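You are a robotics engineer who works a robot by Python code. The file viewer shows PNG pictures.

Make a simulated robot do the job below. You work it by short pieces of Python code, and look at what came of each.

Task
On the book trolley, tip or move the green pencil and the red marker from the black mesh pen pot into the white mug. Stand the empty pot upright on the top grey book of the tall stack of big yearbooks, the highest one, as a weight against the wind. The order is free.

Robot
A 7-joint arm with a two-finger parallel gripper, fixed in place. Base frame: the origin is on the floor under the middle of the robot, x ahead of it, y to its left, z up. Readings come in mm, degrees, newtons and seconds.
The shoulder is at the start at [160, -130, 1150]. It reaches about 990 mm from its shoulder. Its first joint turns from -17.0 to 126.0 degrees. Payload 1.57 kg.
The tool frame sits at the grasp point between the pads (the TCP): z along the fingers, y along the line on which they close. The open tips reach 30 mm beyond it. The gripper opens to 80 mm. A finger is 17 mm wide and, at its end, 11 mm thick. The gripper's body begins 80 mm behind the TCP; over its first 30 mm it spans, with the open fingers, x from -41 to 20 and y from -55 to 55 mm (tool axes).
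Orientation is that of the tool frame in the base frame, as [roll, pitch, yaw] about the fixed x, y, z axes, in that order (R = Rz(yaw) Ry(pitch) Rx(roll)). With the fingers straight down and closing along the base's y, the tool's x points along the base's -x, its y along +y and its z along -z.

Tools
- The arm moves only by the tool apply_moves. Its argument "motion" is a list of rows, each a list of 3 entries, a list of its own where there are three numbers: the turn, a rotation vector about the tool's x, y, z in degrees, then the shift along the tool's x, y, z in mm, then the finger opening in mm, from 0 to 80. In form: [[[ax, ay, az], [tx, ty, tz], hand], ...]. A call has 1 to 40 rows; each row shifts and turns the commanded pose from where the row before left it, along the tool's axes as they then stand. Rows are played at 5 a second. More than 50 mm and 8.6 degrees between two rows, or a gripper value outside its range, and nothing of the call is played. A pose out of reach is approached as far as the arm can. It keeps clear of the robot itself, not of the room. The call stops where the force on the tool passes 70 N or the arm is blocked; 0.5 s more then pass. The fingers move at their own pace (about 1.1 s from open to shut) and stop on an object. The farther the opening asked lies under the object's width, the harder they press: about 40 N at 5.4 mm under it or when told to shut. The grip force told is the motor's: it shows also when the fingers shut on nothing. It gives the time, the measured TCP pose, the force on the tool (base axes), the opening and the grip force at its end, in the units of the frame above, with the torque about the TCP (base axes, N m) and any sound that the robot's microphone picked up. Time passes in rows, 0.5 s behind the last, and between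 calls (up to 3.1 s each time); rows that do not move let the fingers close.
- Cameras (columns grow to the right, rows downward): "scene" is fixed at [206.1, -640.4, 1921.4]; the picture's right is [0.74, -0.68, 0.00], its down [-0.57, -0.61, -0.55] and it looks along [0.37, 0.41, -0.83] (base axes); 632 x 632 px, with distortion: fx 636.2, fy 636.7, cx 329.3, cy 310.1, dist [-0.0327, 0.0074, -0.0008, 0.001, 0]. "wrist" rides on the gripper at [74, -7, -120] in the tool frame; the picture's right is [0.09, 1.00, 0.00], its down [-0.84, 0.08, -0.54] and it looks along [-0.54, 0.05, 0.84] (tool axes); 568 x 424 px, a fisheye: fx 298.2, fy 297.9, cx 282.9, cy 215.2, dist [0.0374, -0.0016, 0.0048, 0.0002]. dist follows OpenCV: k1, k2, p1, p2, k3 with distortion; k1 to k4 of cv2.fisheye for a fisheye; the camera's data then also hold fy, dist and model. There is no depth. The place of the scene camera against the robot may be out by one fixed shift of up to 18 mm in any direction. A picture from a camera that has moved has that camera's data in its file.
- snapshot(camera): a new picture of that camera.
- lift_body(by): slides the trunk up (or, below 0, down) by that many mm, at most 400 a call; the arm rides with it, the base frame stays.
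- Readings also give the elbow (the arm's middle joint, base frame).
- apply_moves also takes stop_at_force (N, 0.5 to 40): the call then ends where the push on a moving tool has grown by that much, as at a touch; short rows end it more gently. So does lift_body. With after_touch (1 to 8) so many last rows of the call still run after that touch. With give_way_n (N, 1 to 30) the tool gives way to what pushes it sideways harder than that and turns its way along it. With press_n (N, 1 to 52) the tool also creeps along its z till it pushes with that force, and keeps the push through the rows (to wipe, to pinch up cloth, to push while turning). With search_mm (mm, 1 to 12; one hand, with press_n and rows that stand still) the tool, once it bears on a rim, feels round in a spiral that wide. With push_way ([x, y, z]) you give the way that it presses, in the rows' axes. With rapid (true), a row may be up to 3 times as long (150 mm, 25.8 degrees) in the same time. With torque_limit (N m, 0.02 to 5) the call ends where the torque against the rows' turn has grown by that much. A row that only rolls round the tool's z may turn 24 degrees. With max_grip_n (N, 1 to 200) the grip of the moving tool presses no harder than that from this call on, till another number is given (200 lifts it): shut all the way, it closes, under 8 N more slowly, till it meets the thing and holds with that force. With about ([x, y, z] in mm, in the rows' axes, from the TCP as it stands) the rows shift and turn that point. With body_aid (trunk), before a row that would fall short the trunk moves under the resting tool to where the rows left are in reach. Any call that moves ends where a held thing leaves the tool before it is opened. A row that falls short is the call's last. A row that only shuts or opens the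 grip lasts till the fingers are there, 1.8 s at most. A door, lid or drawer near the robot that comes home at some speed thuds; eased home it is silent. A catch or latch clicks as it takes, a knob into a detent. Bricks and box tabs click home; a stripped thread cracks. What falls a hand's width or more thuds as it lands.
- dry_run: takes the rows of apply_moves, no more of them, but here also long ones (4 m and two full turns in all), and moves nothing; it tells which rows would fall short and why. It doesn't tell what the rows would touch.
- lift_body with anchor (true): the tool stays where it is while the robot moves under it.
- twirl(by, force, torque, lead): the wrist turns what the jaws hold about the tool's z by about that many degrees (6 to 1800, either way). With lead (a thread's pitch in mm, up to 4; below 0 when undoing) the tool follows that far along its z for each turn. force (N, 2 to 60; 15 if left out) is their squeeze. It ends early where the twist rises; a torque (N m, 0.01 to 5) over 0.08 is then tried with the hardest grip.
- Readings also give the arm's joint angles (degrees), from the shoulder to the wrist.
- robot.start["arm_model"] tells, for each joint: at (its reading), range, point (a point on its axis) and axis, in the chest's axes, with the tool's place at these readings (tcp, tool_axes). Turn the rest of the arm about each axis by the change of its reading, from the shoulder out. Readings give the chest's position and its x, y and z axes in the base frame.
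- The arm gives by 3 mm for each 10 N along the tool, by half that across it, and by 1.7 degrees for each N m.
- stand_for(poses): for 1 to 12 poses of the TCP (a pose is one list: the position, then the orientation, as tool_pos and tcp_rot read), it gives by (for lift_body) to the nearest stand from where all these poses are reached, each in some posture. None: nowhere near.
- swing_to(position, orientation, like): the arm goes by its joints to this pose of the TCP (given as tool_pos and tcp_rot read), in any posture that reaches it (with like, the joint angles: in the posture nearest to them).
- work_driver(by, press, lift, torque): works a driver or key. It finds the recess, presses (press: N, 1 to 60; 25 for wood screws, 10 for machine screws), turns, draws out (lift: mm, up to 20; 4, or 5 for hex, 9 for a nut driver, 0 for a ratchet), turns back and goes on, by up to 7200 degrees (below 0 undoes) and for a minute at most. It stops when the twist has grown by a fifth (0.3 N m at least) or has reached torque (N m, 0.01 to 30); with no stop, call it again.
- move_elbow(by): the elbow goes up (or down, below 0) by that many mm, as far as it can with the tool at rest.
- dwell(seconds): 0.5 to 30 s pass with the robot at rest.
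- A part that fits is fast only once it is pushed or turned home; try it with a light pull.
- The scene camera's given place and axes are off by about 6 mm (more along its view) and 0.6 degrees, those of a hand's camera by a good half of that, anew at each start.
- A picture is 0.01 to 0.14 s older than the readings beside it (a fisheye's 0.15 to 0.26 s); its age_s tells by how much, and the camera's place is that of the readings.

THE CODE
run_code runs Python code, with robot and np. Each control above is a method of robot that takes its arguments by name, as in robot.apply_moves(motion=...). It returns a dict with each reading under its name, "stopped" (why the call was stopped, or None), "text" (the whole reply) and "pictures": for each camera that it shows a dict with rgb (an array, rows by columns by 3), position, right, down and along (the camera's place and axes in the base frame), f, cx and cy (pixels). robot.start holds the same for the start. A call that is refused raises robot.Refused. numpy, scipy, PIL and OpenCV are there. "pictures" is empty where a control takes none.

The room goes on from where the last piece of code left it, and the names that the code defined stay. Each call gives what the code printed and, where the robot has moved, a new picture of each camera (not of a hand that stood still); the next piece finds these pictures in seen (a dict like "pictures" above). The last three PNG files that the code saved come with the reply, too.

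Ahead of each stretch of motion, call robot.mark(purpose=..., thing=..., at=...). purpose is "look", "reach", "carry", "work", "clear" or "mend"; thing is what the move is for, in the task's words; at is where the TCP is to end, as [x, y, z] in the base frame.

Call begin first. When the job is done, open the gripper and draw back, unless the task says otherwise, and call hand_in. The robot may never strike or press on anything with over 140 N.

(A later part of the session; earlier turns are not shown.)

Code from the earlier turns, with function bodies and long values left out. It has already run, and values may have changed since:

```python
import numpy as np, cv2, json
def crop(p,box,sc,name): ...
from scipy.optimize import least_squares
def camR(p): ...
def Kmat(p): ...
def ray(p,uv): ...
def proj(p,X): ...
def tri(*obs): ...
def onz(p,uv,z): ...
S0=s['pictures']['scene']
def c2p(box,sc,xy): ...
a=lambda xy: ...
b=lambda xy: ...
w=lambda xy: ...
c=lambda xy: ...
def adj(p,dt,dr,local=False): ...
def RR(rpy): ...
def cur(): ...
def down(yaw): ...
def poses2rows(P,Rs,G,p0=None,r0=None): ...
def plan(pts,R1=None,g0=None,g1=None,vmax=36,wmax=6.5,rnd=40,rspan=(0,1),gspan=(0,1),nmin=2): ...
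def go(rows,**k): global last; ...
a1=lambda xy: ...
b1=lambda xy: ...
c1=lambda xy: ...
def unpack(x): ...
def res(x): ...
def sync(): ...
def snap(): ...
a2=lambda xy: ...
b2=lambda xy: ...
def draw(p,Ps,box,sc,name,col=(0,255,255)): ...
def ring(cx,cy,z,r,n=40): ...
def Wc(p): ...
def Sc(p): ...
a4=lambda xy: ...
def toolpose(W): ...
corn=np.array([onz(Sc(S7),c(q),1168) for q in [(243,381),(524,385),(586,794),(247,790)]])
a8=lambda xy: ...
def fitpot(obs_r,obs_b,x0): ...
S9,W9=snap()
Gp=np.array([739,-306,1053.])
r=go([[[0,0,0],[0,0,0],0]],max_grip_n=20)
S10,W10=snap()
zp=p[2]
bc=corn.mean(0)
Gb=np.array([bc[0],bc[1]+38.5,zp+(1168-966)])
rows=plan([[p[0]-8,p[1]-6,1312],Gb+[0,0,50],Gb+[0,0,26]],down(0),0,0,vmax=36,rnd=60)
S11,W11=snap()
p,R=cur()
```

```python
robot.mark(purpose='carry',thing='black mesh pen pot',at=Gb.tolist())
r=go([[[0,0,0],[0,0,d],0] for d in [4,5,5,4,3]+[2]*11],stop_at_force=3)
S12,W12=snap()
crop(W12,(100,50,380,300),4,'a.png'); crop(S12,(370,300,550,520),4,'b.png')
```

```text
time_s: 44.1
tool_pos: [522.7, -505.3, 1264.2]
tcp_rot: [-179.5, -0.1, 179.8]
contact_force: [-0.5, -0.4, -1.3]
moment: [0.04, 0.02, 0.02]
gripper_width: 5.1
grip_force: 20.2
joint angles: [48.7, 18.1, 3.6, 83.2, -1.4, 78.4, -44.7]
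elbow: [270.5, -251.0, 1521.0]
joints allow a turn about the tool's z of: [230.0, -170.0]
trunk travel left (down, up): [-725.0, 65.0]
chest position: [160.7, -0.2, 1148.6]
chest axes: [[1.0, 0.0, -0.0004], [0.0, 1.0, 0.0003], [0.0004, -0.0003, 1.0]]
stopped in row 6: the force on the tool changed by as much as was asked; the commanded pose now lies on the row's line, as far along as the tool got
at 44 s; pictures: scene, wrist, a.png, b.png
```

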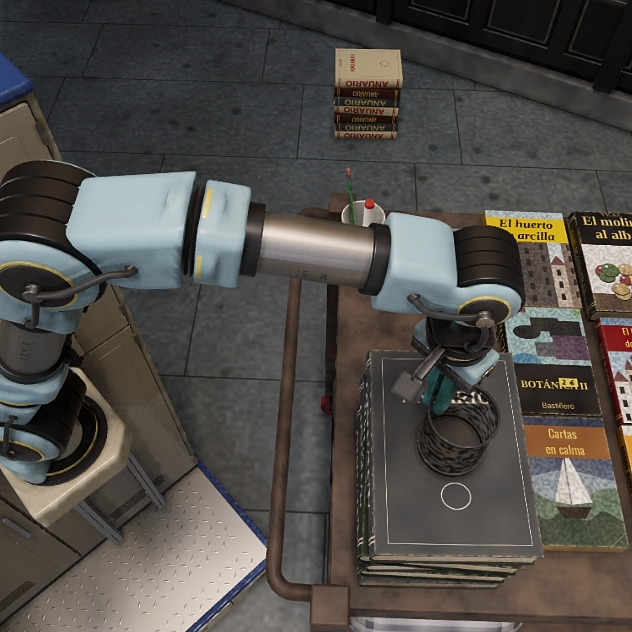

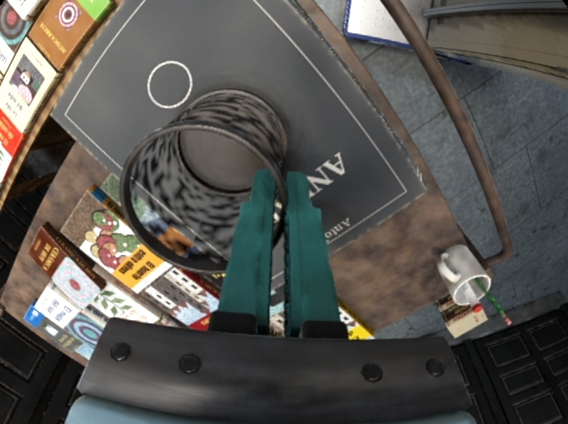

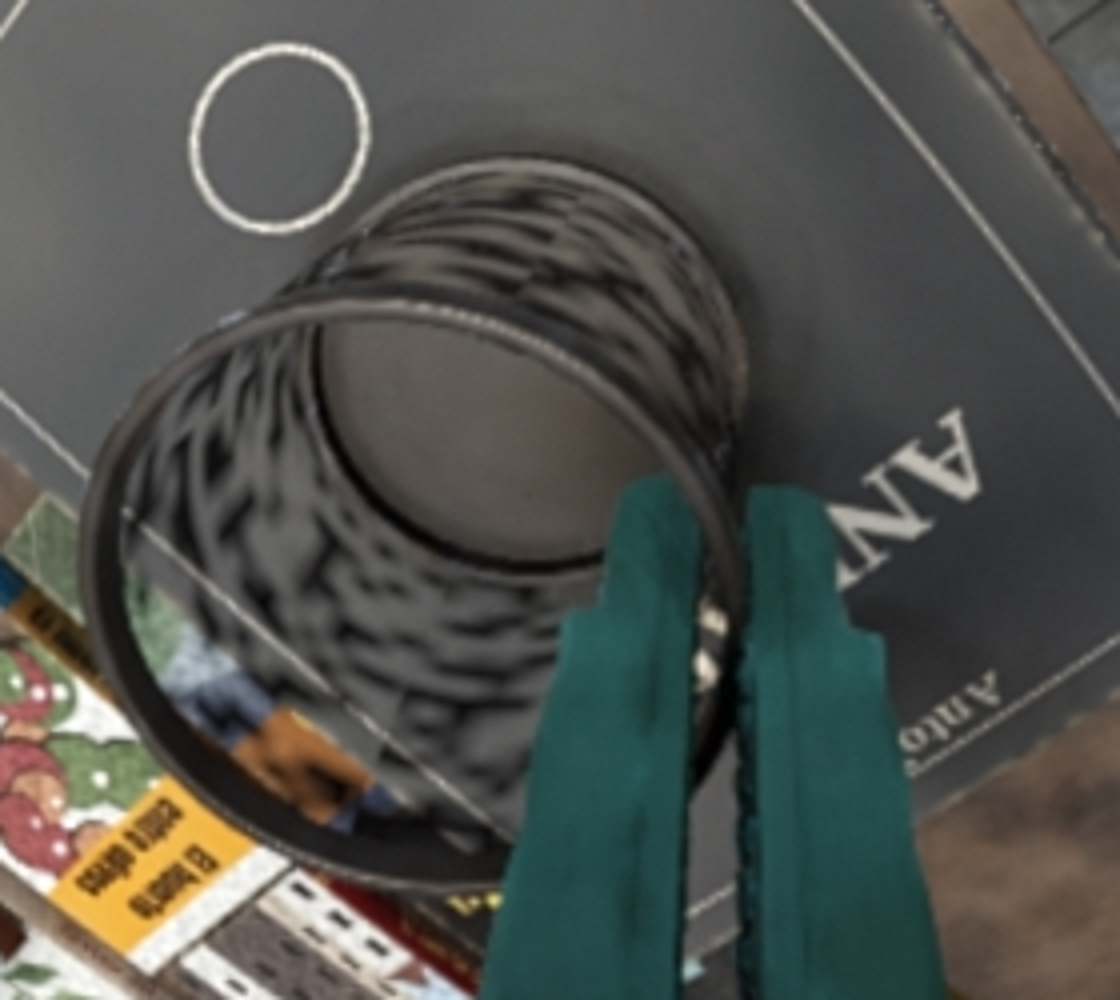

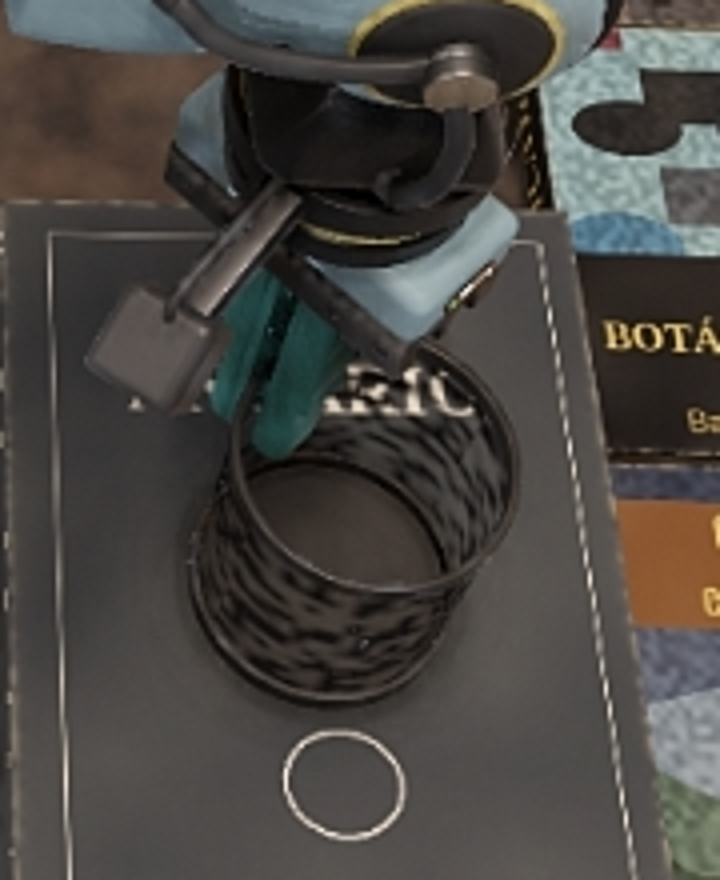

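```python
from scipy import ndimage as ndi
def ringpts(p,cx,cy,r0,r1):
    g=p['rgb'].astype(float).mean(2); out=[]
    for t in np.linspace(0,2*np.pi,36,endpoint=False):
        rr=np.linspace(r0,r1,80); v=ndi.map_coordinates(g,[cy+rr*np.sin(t),cx+rr*np.cos(t)],order=3)
        w_=np.clip(v-(v.max()+np.median(v))/2,0,None); m=(rr*w_).sum()/w_.sum(); out.append((cx+m*np.cos(t),cy+m*np.sin(t)))
    return out
ob={'W11':(Wc(W11),ringpts(W11,178,80.5,16,27)),'W12':(Wc(W12),ringpts(W12,169.5,84,17,28)),'S':(Sc(S0),ringpts(S0,455.5,496,10,19))}
def rs(x,keys):
    r=[]
    for k in keys:
        cam,uvs=ob[k]
        for uv in uvs:
            o,d=ray(cam,uv);t=(x[2]-o[2])/d[2];q=o+t*d;r.append((np.hypot(*(q[:2]-x[:2]))-x[3])/(t/cam['f']))
    return r
for keys in (['W11','W12'],['W11','S'],['W12','S'],list(ob)):
    f=least_squares(rs,[490,-590,1168,18],args=(keys,));print(keys,f.x.round(1),np.std(f.fun).round(2))
# apparent ring radius against assumed height
for k in ob:
    cam,uvs=ob[k]
    for z in (1168,1176):
        Q=np.array([onz(cam,uv,z) for uv in uvs])[:,:2]; print(k,z,Q.mean(0).round(1),np.linalg.norm(Q-Q.mean(0),axis=1).mean().round(2))
for W_ in (W10,W11,W12): print(toolpose(W_)[0].round(1))
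r=robot.dwell(seconds=1.0); print(r['text'])
```

```text
['W11', 'W12'] [ 481.  -594.3 1163.    17.3] 0.75
['W11', 'S'] [ 480.1 -592.9 1166.5   17. ] 0.75
['W12', 'S'] [ 480.2 -592.9 1166.4   17. ] 0.77
['W11', 'W12', 'S'] [ 480.3 -593.  1166.4   17. ] 0.77
W11 1168 [ 480.1 -592.4] 16.99
W11 1176 [ 479.  -589.6] 16.43
W12 1168 [ 480.  -592.2] 16.94
W12 1176 [ 478.8 -589.1] 16.32
S 1168 [ 478.6 -592.8] 16.77
S 1176 [ 475.7 -593.4] 16.61
[ 740.3 -307.  1055. ]
[ 521.  -507.1 1284.7]
[ 521.  -507.  1264.3]
time_s: 45.1
tool_pos: [522.5, -504.9, 1264.2]
tcp_rot: [-179.5, -0.1, 179.8]
contact_force: [0.1, -0.7, -0.9]
mean force: [0.0, -0.17, -0.91]
moment: [0.06, 0.02, 0.01]
gripper_width: 5.1
grip_force: 19.9
joint angles: [48.6, 18.0, 3.6, 83.2, -1.5, 78.4, -44.7]
elbow: [270.5, -251.0, 1521.0]
trunk travel left (down, up): [-725.0, 65.0]
chest position: [160.7, -0.2, 1148.6]
chest axes: [[1.0, 0.0, -0.0004], [0.0, 1.0, 0.0002], [0.0004, -0.0002, 1.0]]
at 45 s; pictures: scene, wrist
```

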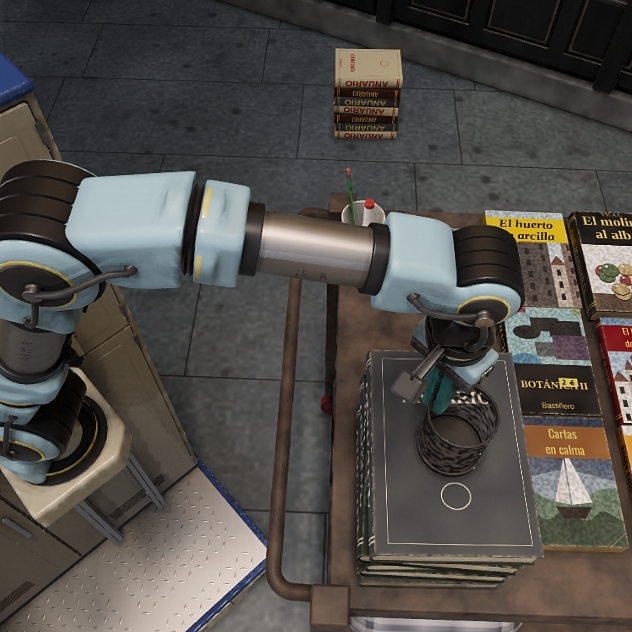

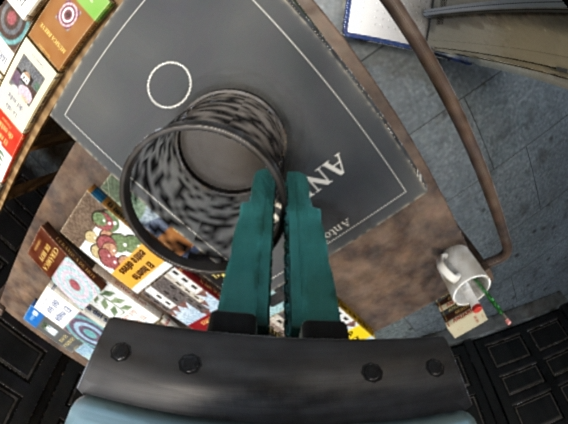

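```python
robot.mark(purpose='carry',thing='black mesh pen pot',at=Gb.tolist())
r=go([[[0,0,0],[0,0,2],0]]*8+[[[0,0,0],[0,0,0],0]]*3,stop_at_force=4.5)
S13,W13=snap()
crop(W13,(100,50,380,300),4,'a.png'); crop(S13,(370,300,550,520),4,'b.png')
```

```text
time_s: 46.1
tool_pos: [522.8, -505.1, 1264.2]
tcp_rot: [-179.5, -0.1, 179.8]
contact_force: [0.4, -0.2, -0.4]
moment: [0.03, 0.0, 0.02]
gripper_width: 5.1
grip_force: 20.1
joint angles: [48.6, 18.1, 3.6, 83.2, -1.4, 78.4, -44.7]
elbow: [270.5, -251.0, 1521.0]
joints allow a turn about the tool's z of: [230.0, -170.0]
trunk travel left (down, up): [-725.0, 65.0]
chest position: [160.7, -0.2, 1148.6]
chest axes: [[1.0, 0.0, -0.0004], [0.0, 1.0, 0.0002], [0.0004, -0.0002, 1.0]]
stopped in row 2: the force on the tool changed by as much as was asked; the commanded pose now lies on the row's line, as far along as the tool got
at 46 s; pictures: scene, wrist, a.png, b.png
```

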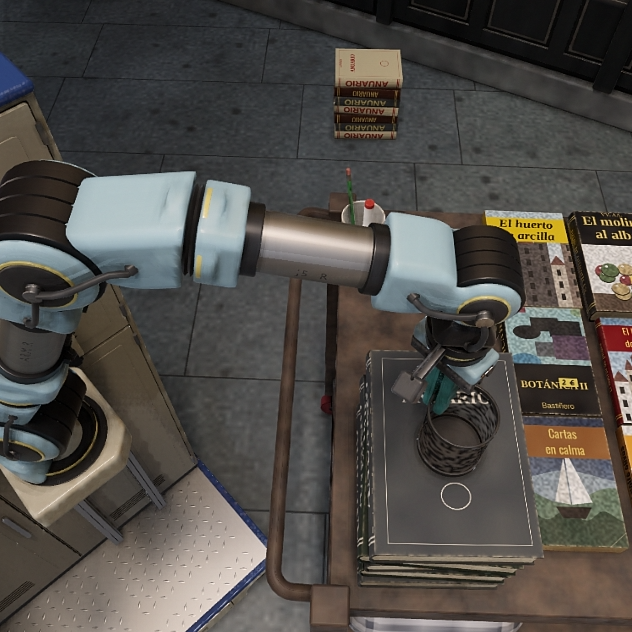

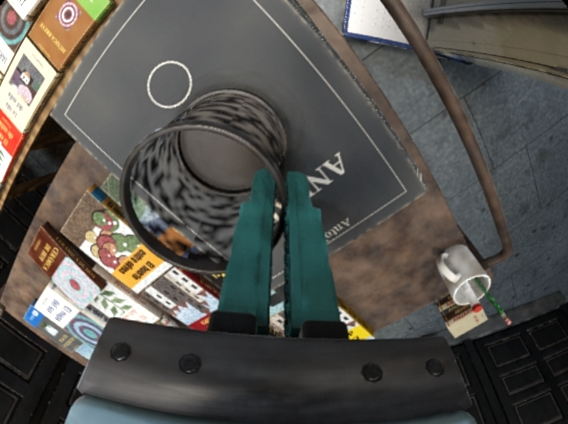

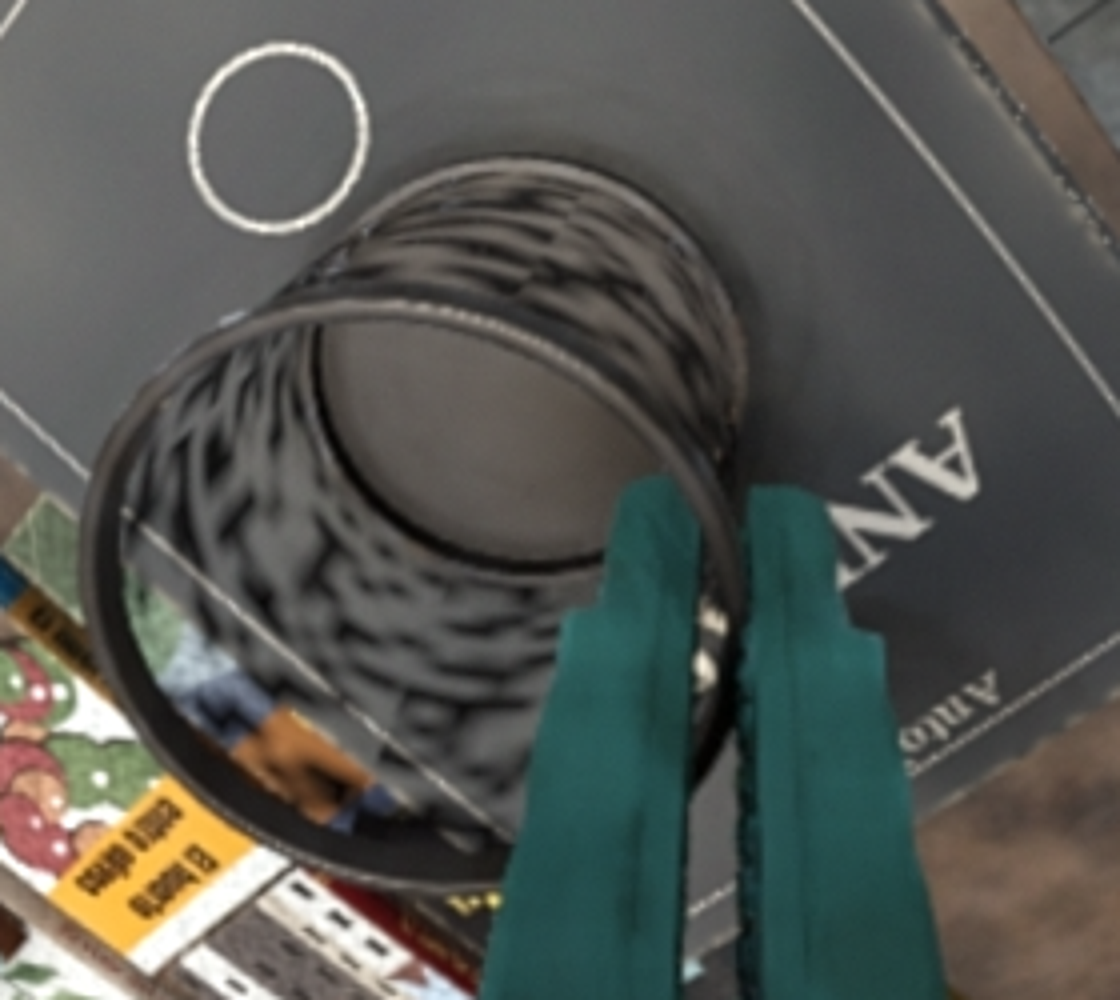

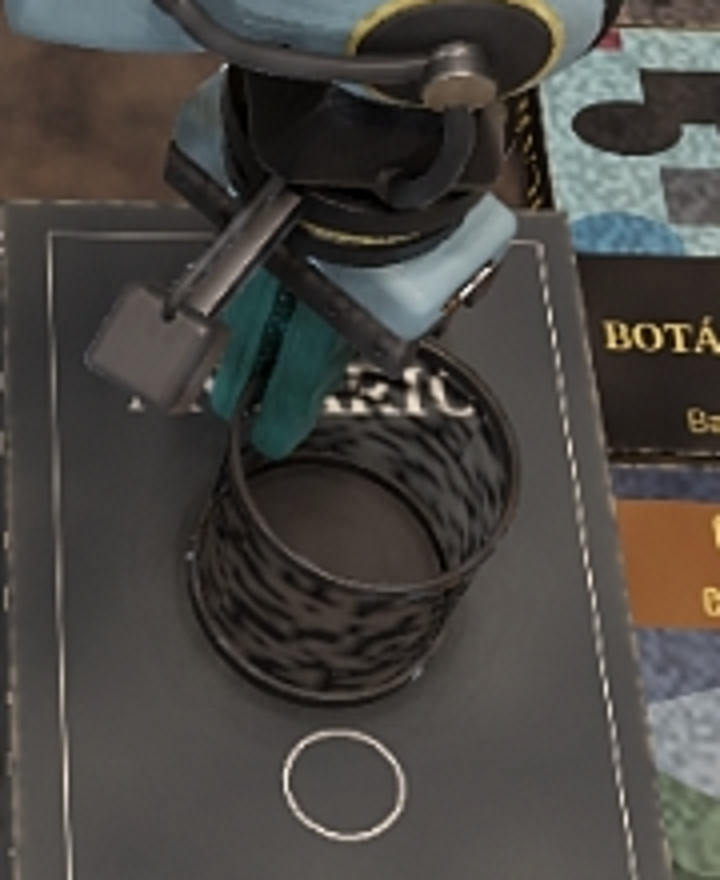

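```python
p,R=cur()
end=np.array([490,-440,1385.])
robot.mark(purpose='clear',thing='black mesh pen pot',at=end.tolist())
rows=[[[0,0,0],[0,0,0],14],[[0,0,0],[0,0,0],28],[[0,0,0],[0,0,0],28]]+plan([p+[0,0,85],end],None,28,80,vmax=26,rnd=30,gspan=(.45,1))
print(robot.dry_run(motion=rows)['text'])
go(rows)
S14,W14=snap()
crop(W14,(60,0,360,260),3,'a.png'); crop(S14,(320,150,600,600),2,'b.png'); crop(W14,(380,190,568,360),5,'c.png')
```

```text
every row is in reach
time_s: 49.3
tool_pos: [488.3, -439.9, 1386.3]
tcp_rot: [-179.8, 0.4, 179.8]
contact_force: [0.3, -0.1, 0.4]
moment: [-0.02, 0.01, 0.02]
gripper_width: 79.6
grip_force: 0.1
joint angles: [47.1, 8.3, 4.4, 77.1, -0.5, 94.3, -42.5]
elbow: [228.5, -199.1, 1541.5]
joints allow a turn about the tool's z of: [220.0, -130.0]
trunk travel left (down, up): [-725.0, 65.0]
chest position: [160.6, -0.0, 1148.6]
chest axes: [[1.0, 0.0, -0.0004], [0.0, 1.0, 0.0001], [0.0004, -0.0001, 1.0]]
at 49 s; pictures: scene, wrist, a.png, b.png, c.png
```

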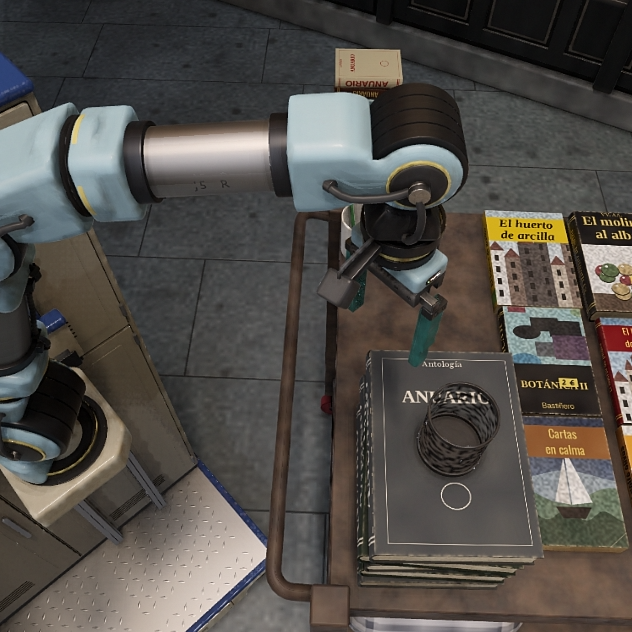

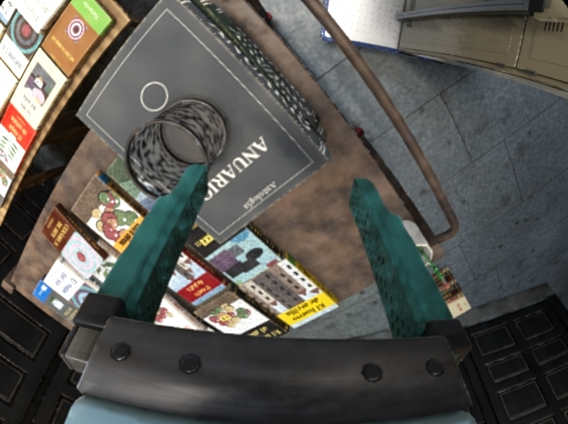

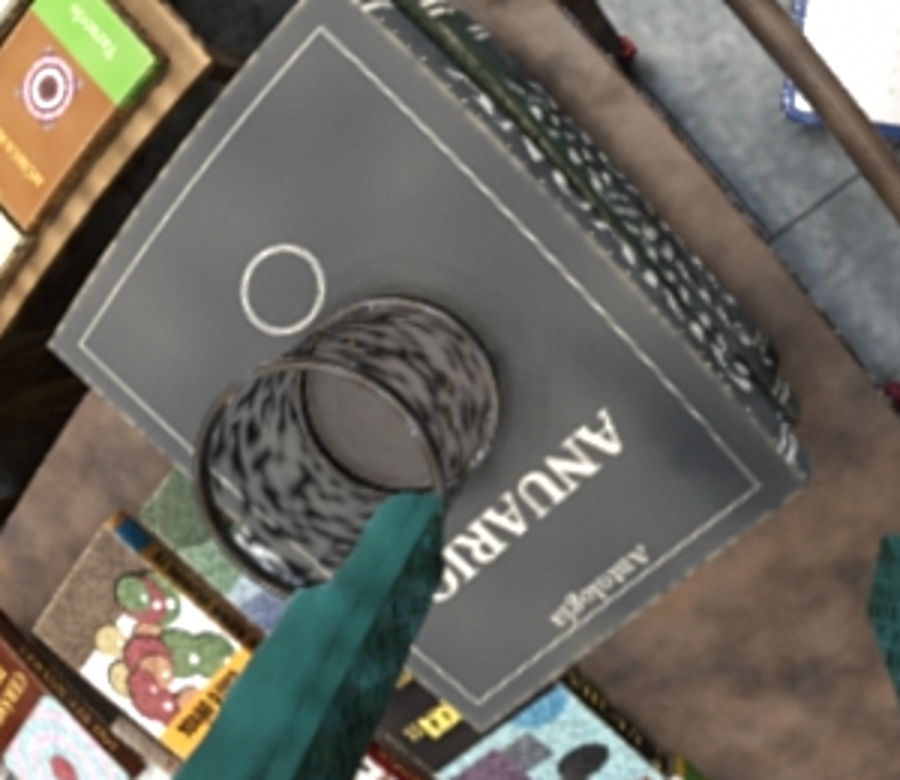

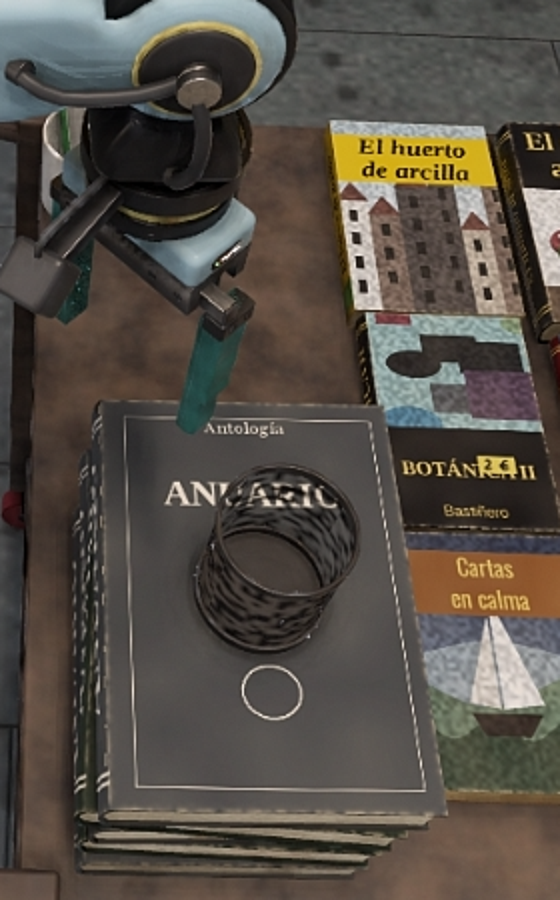

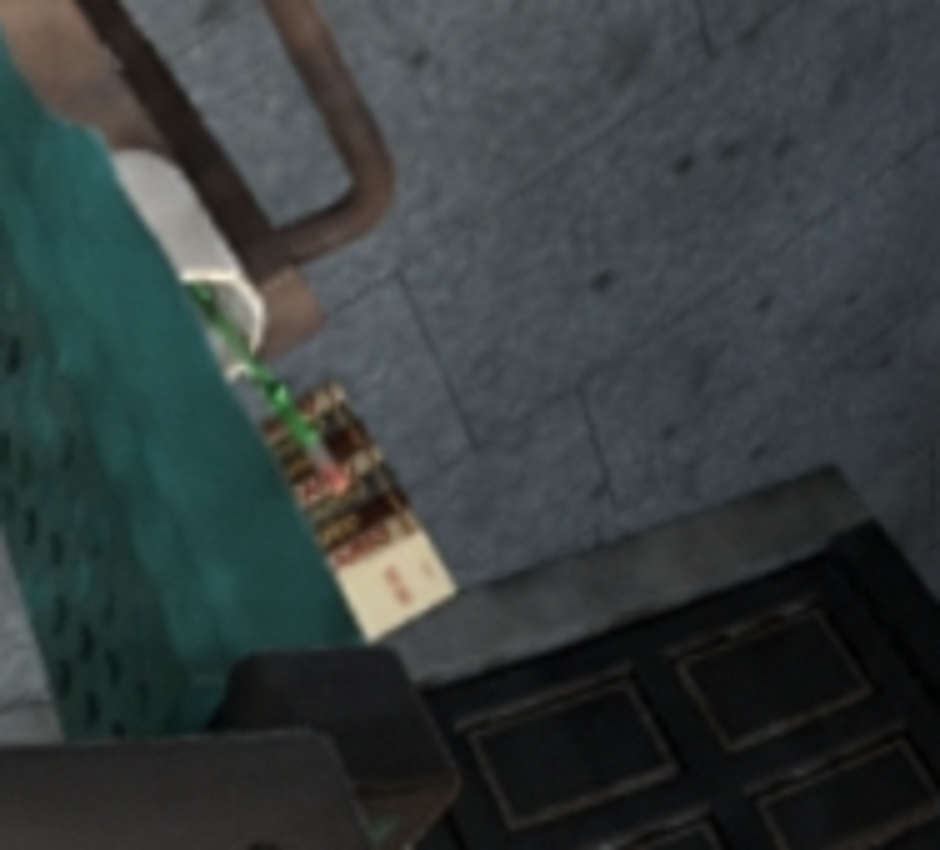

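Request:
hand_in()

```text
Handed in.
```

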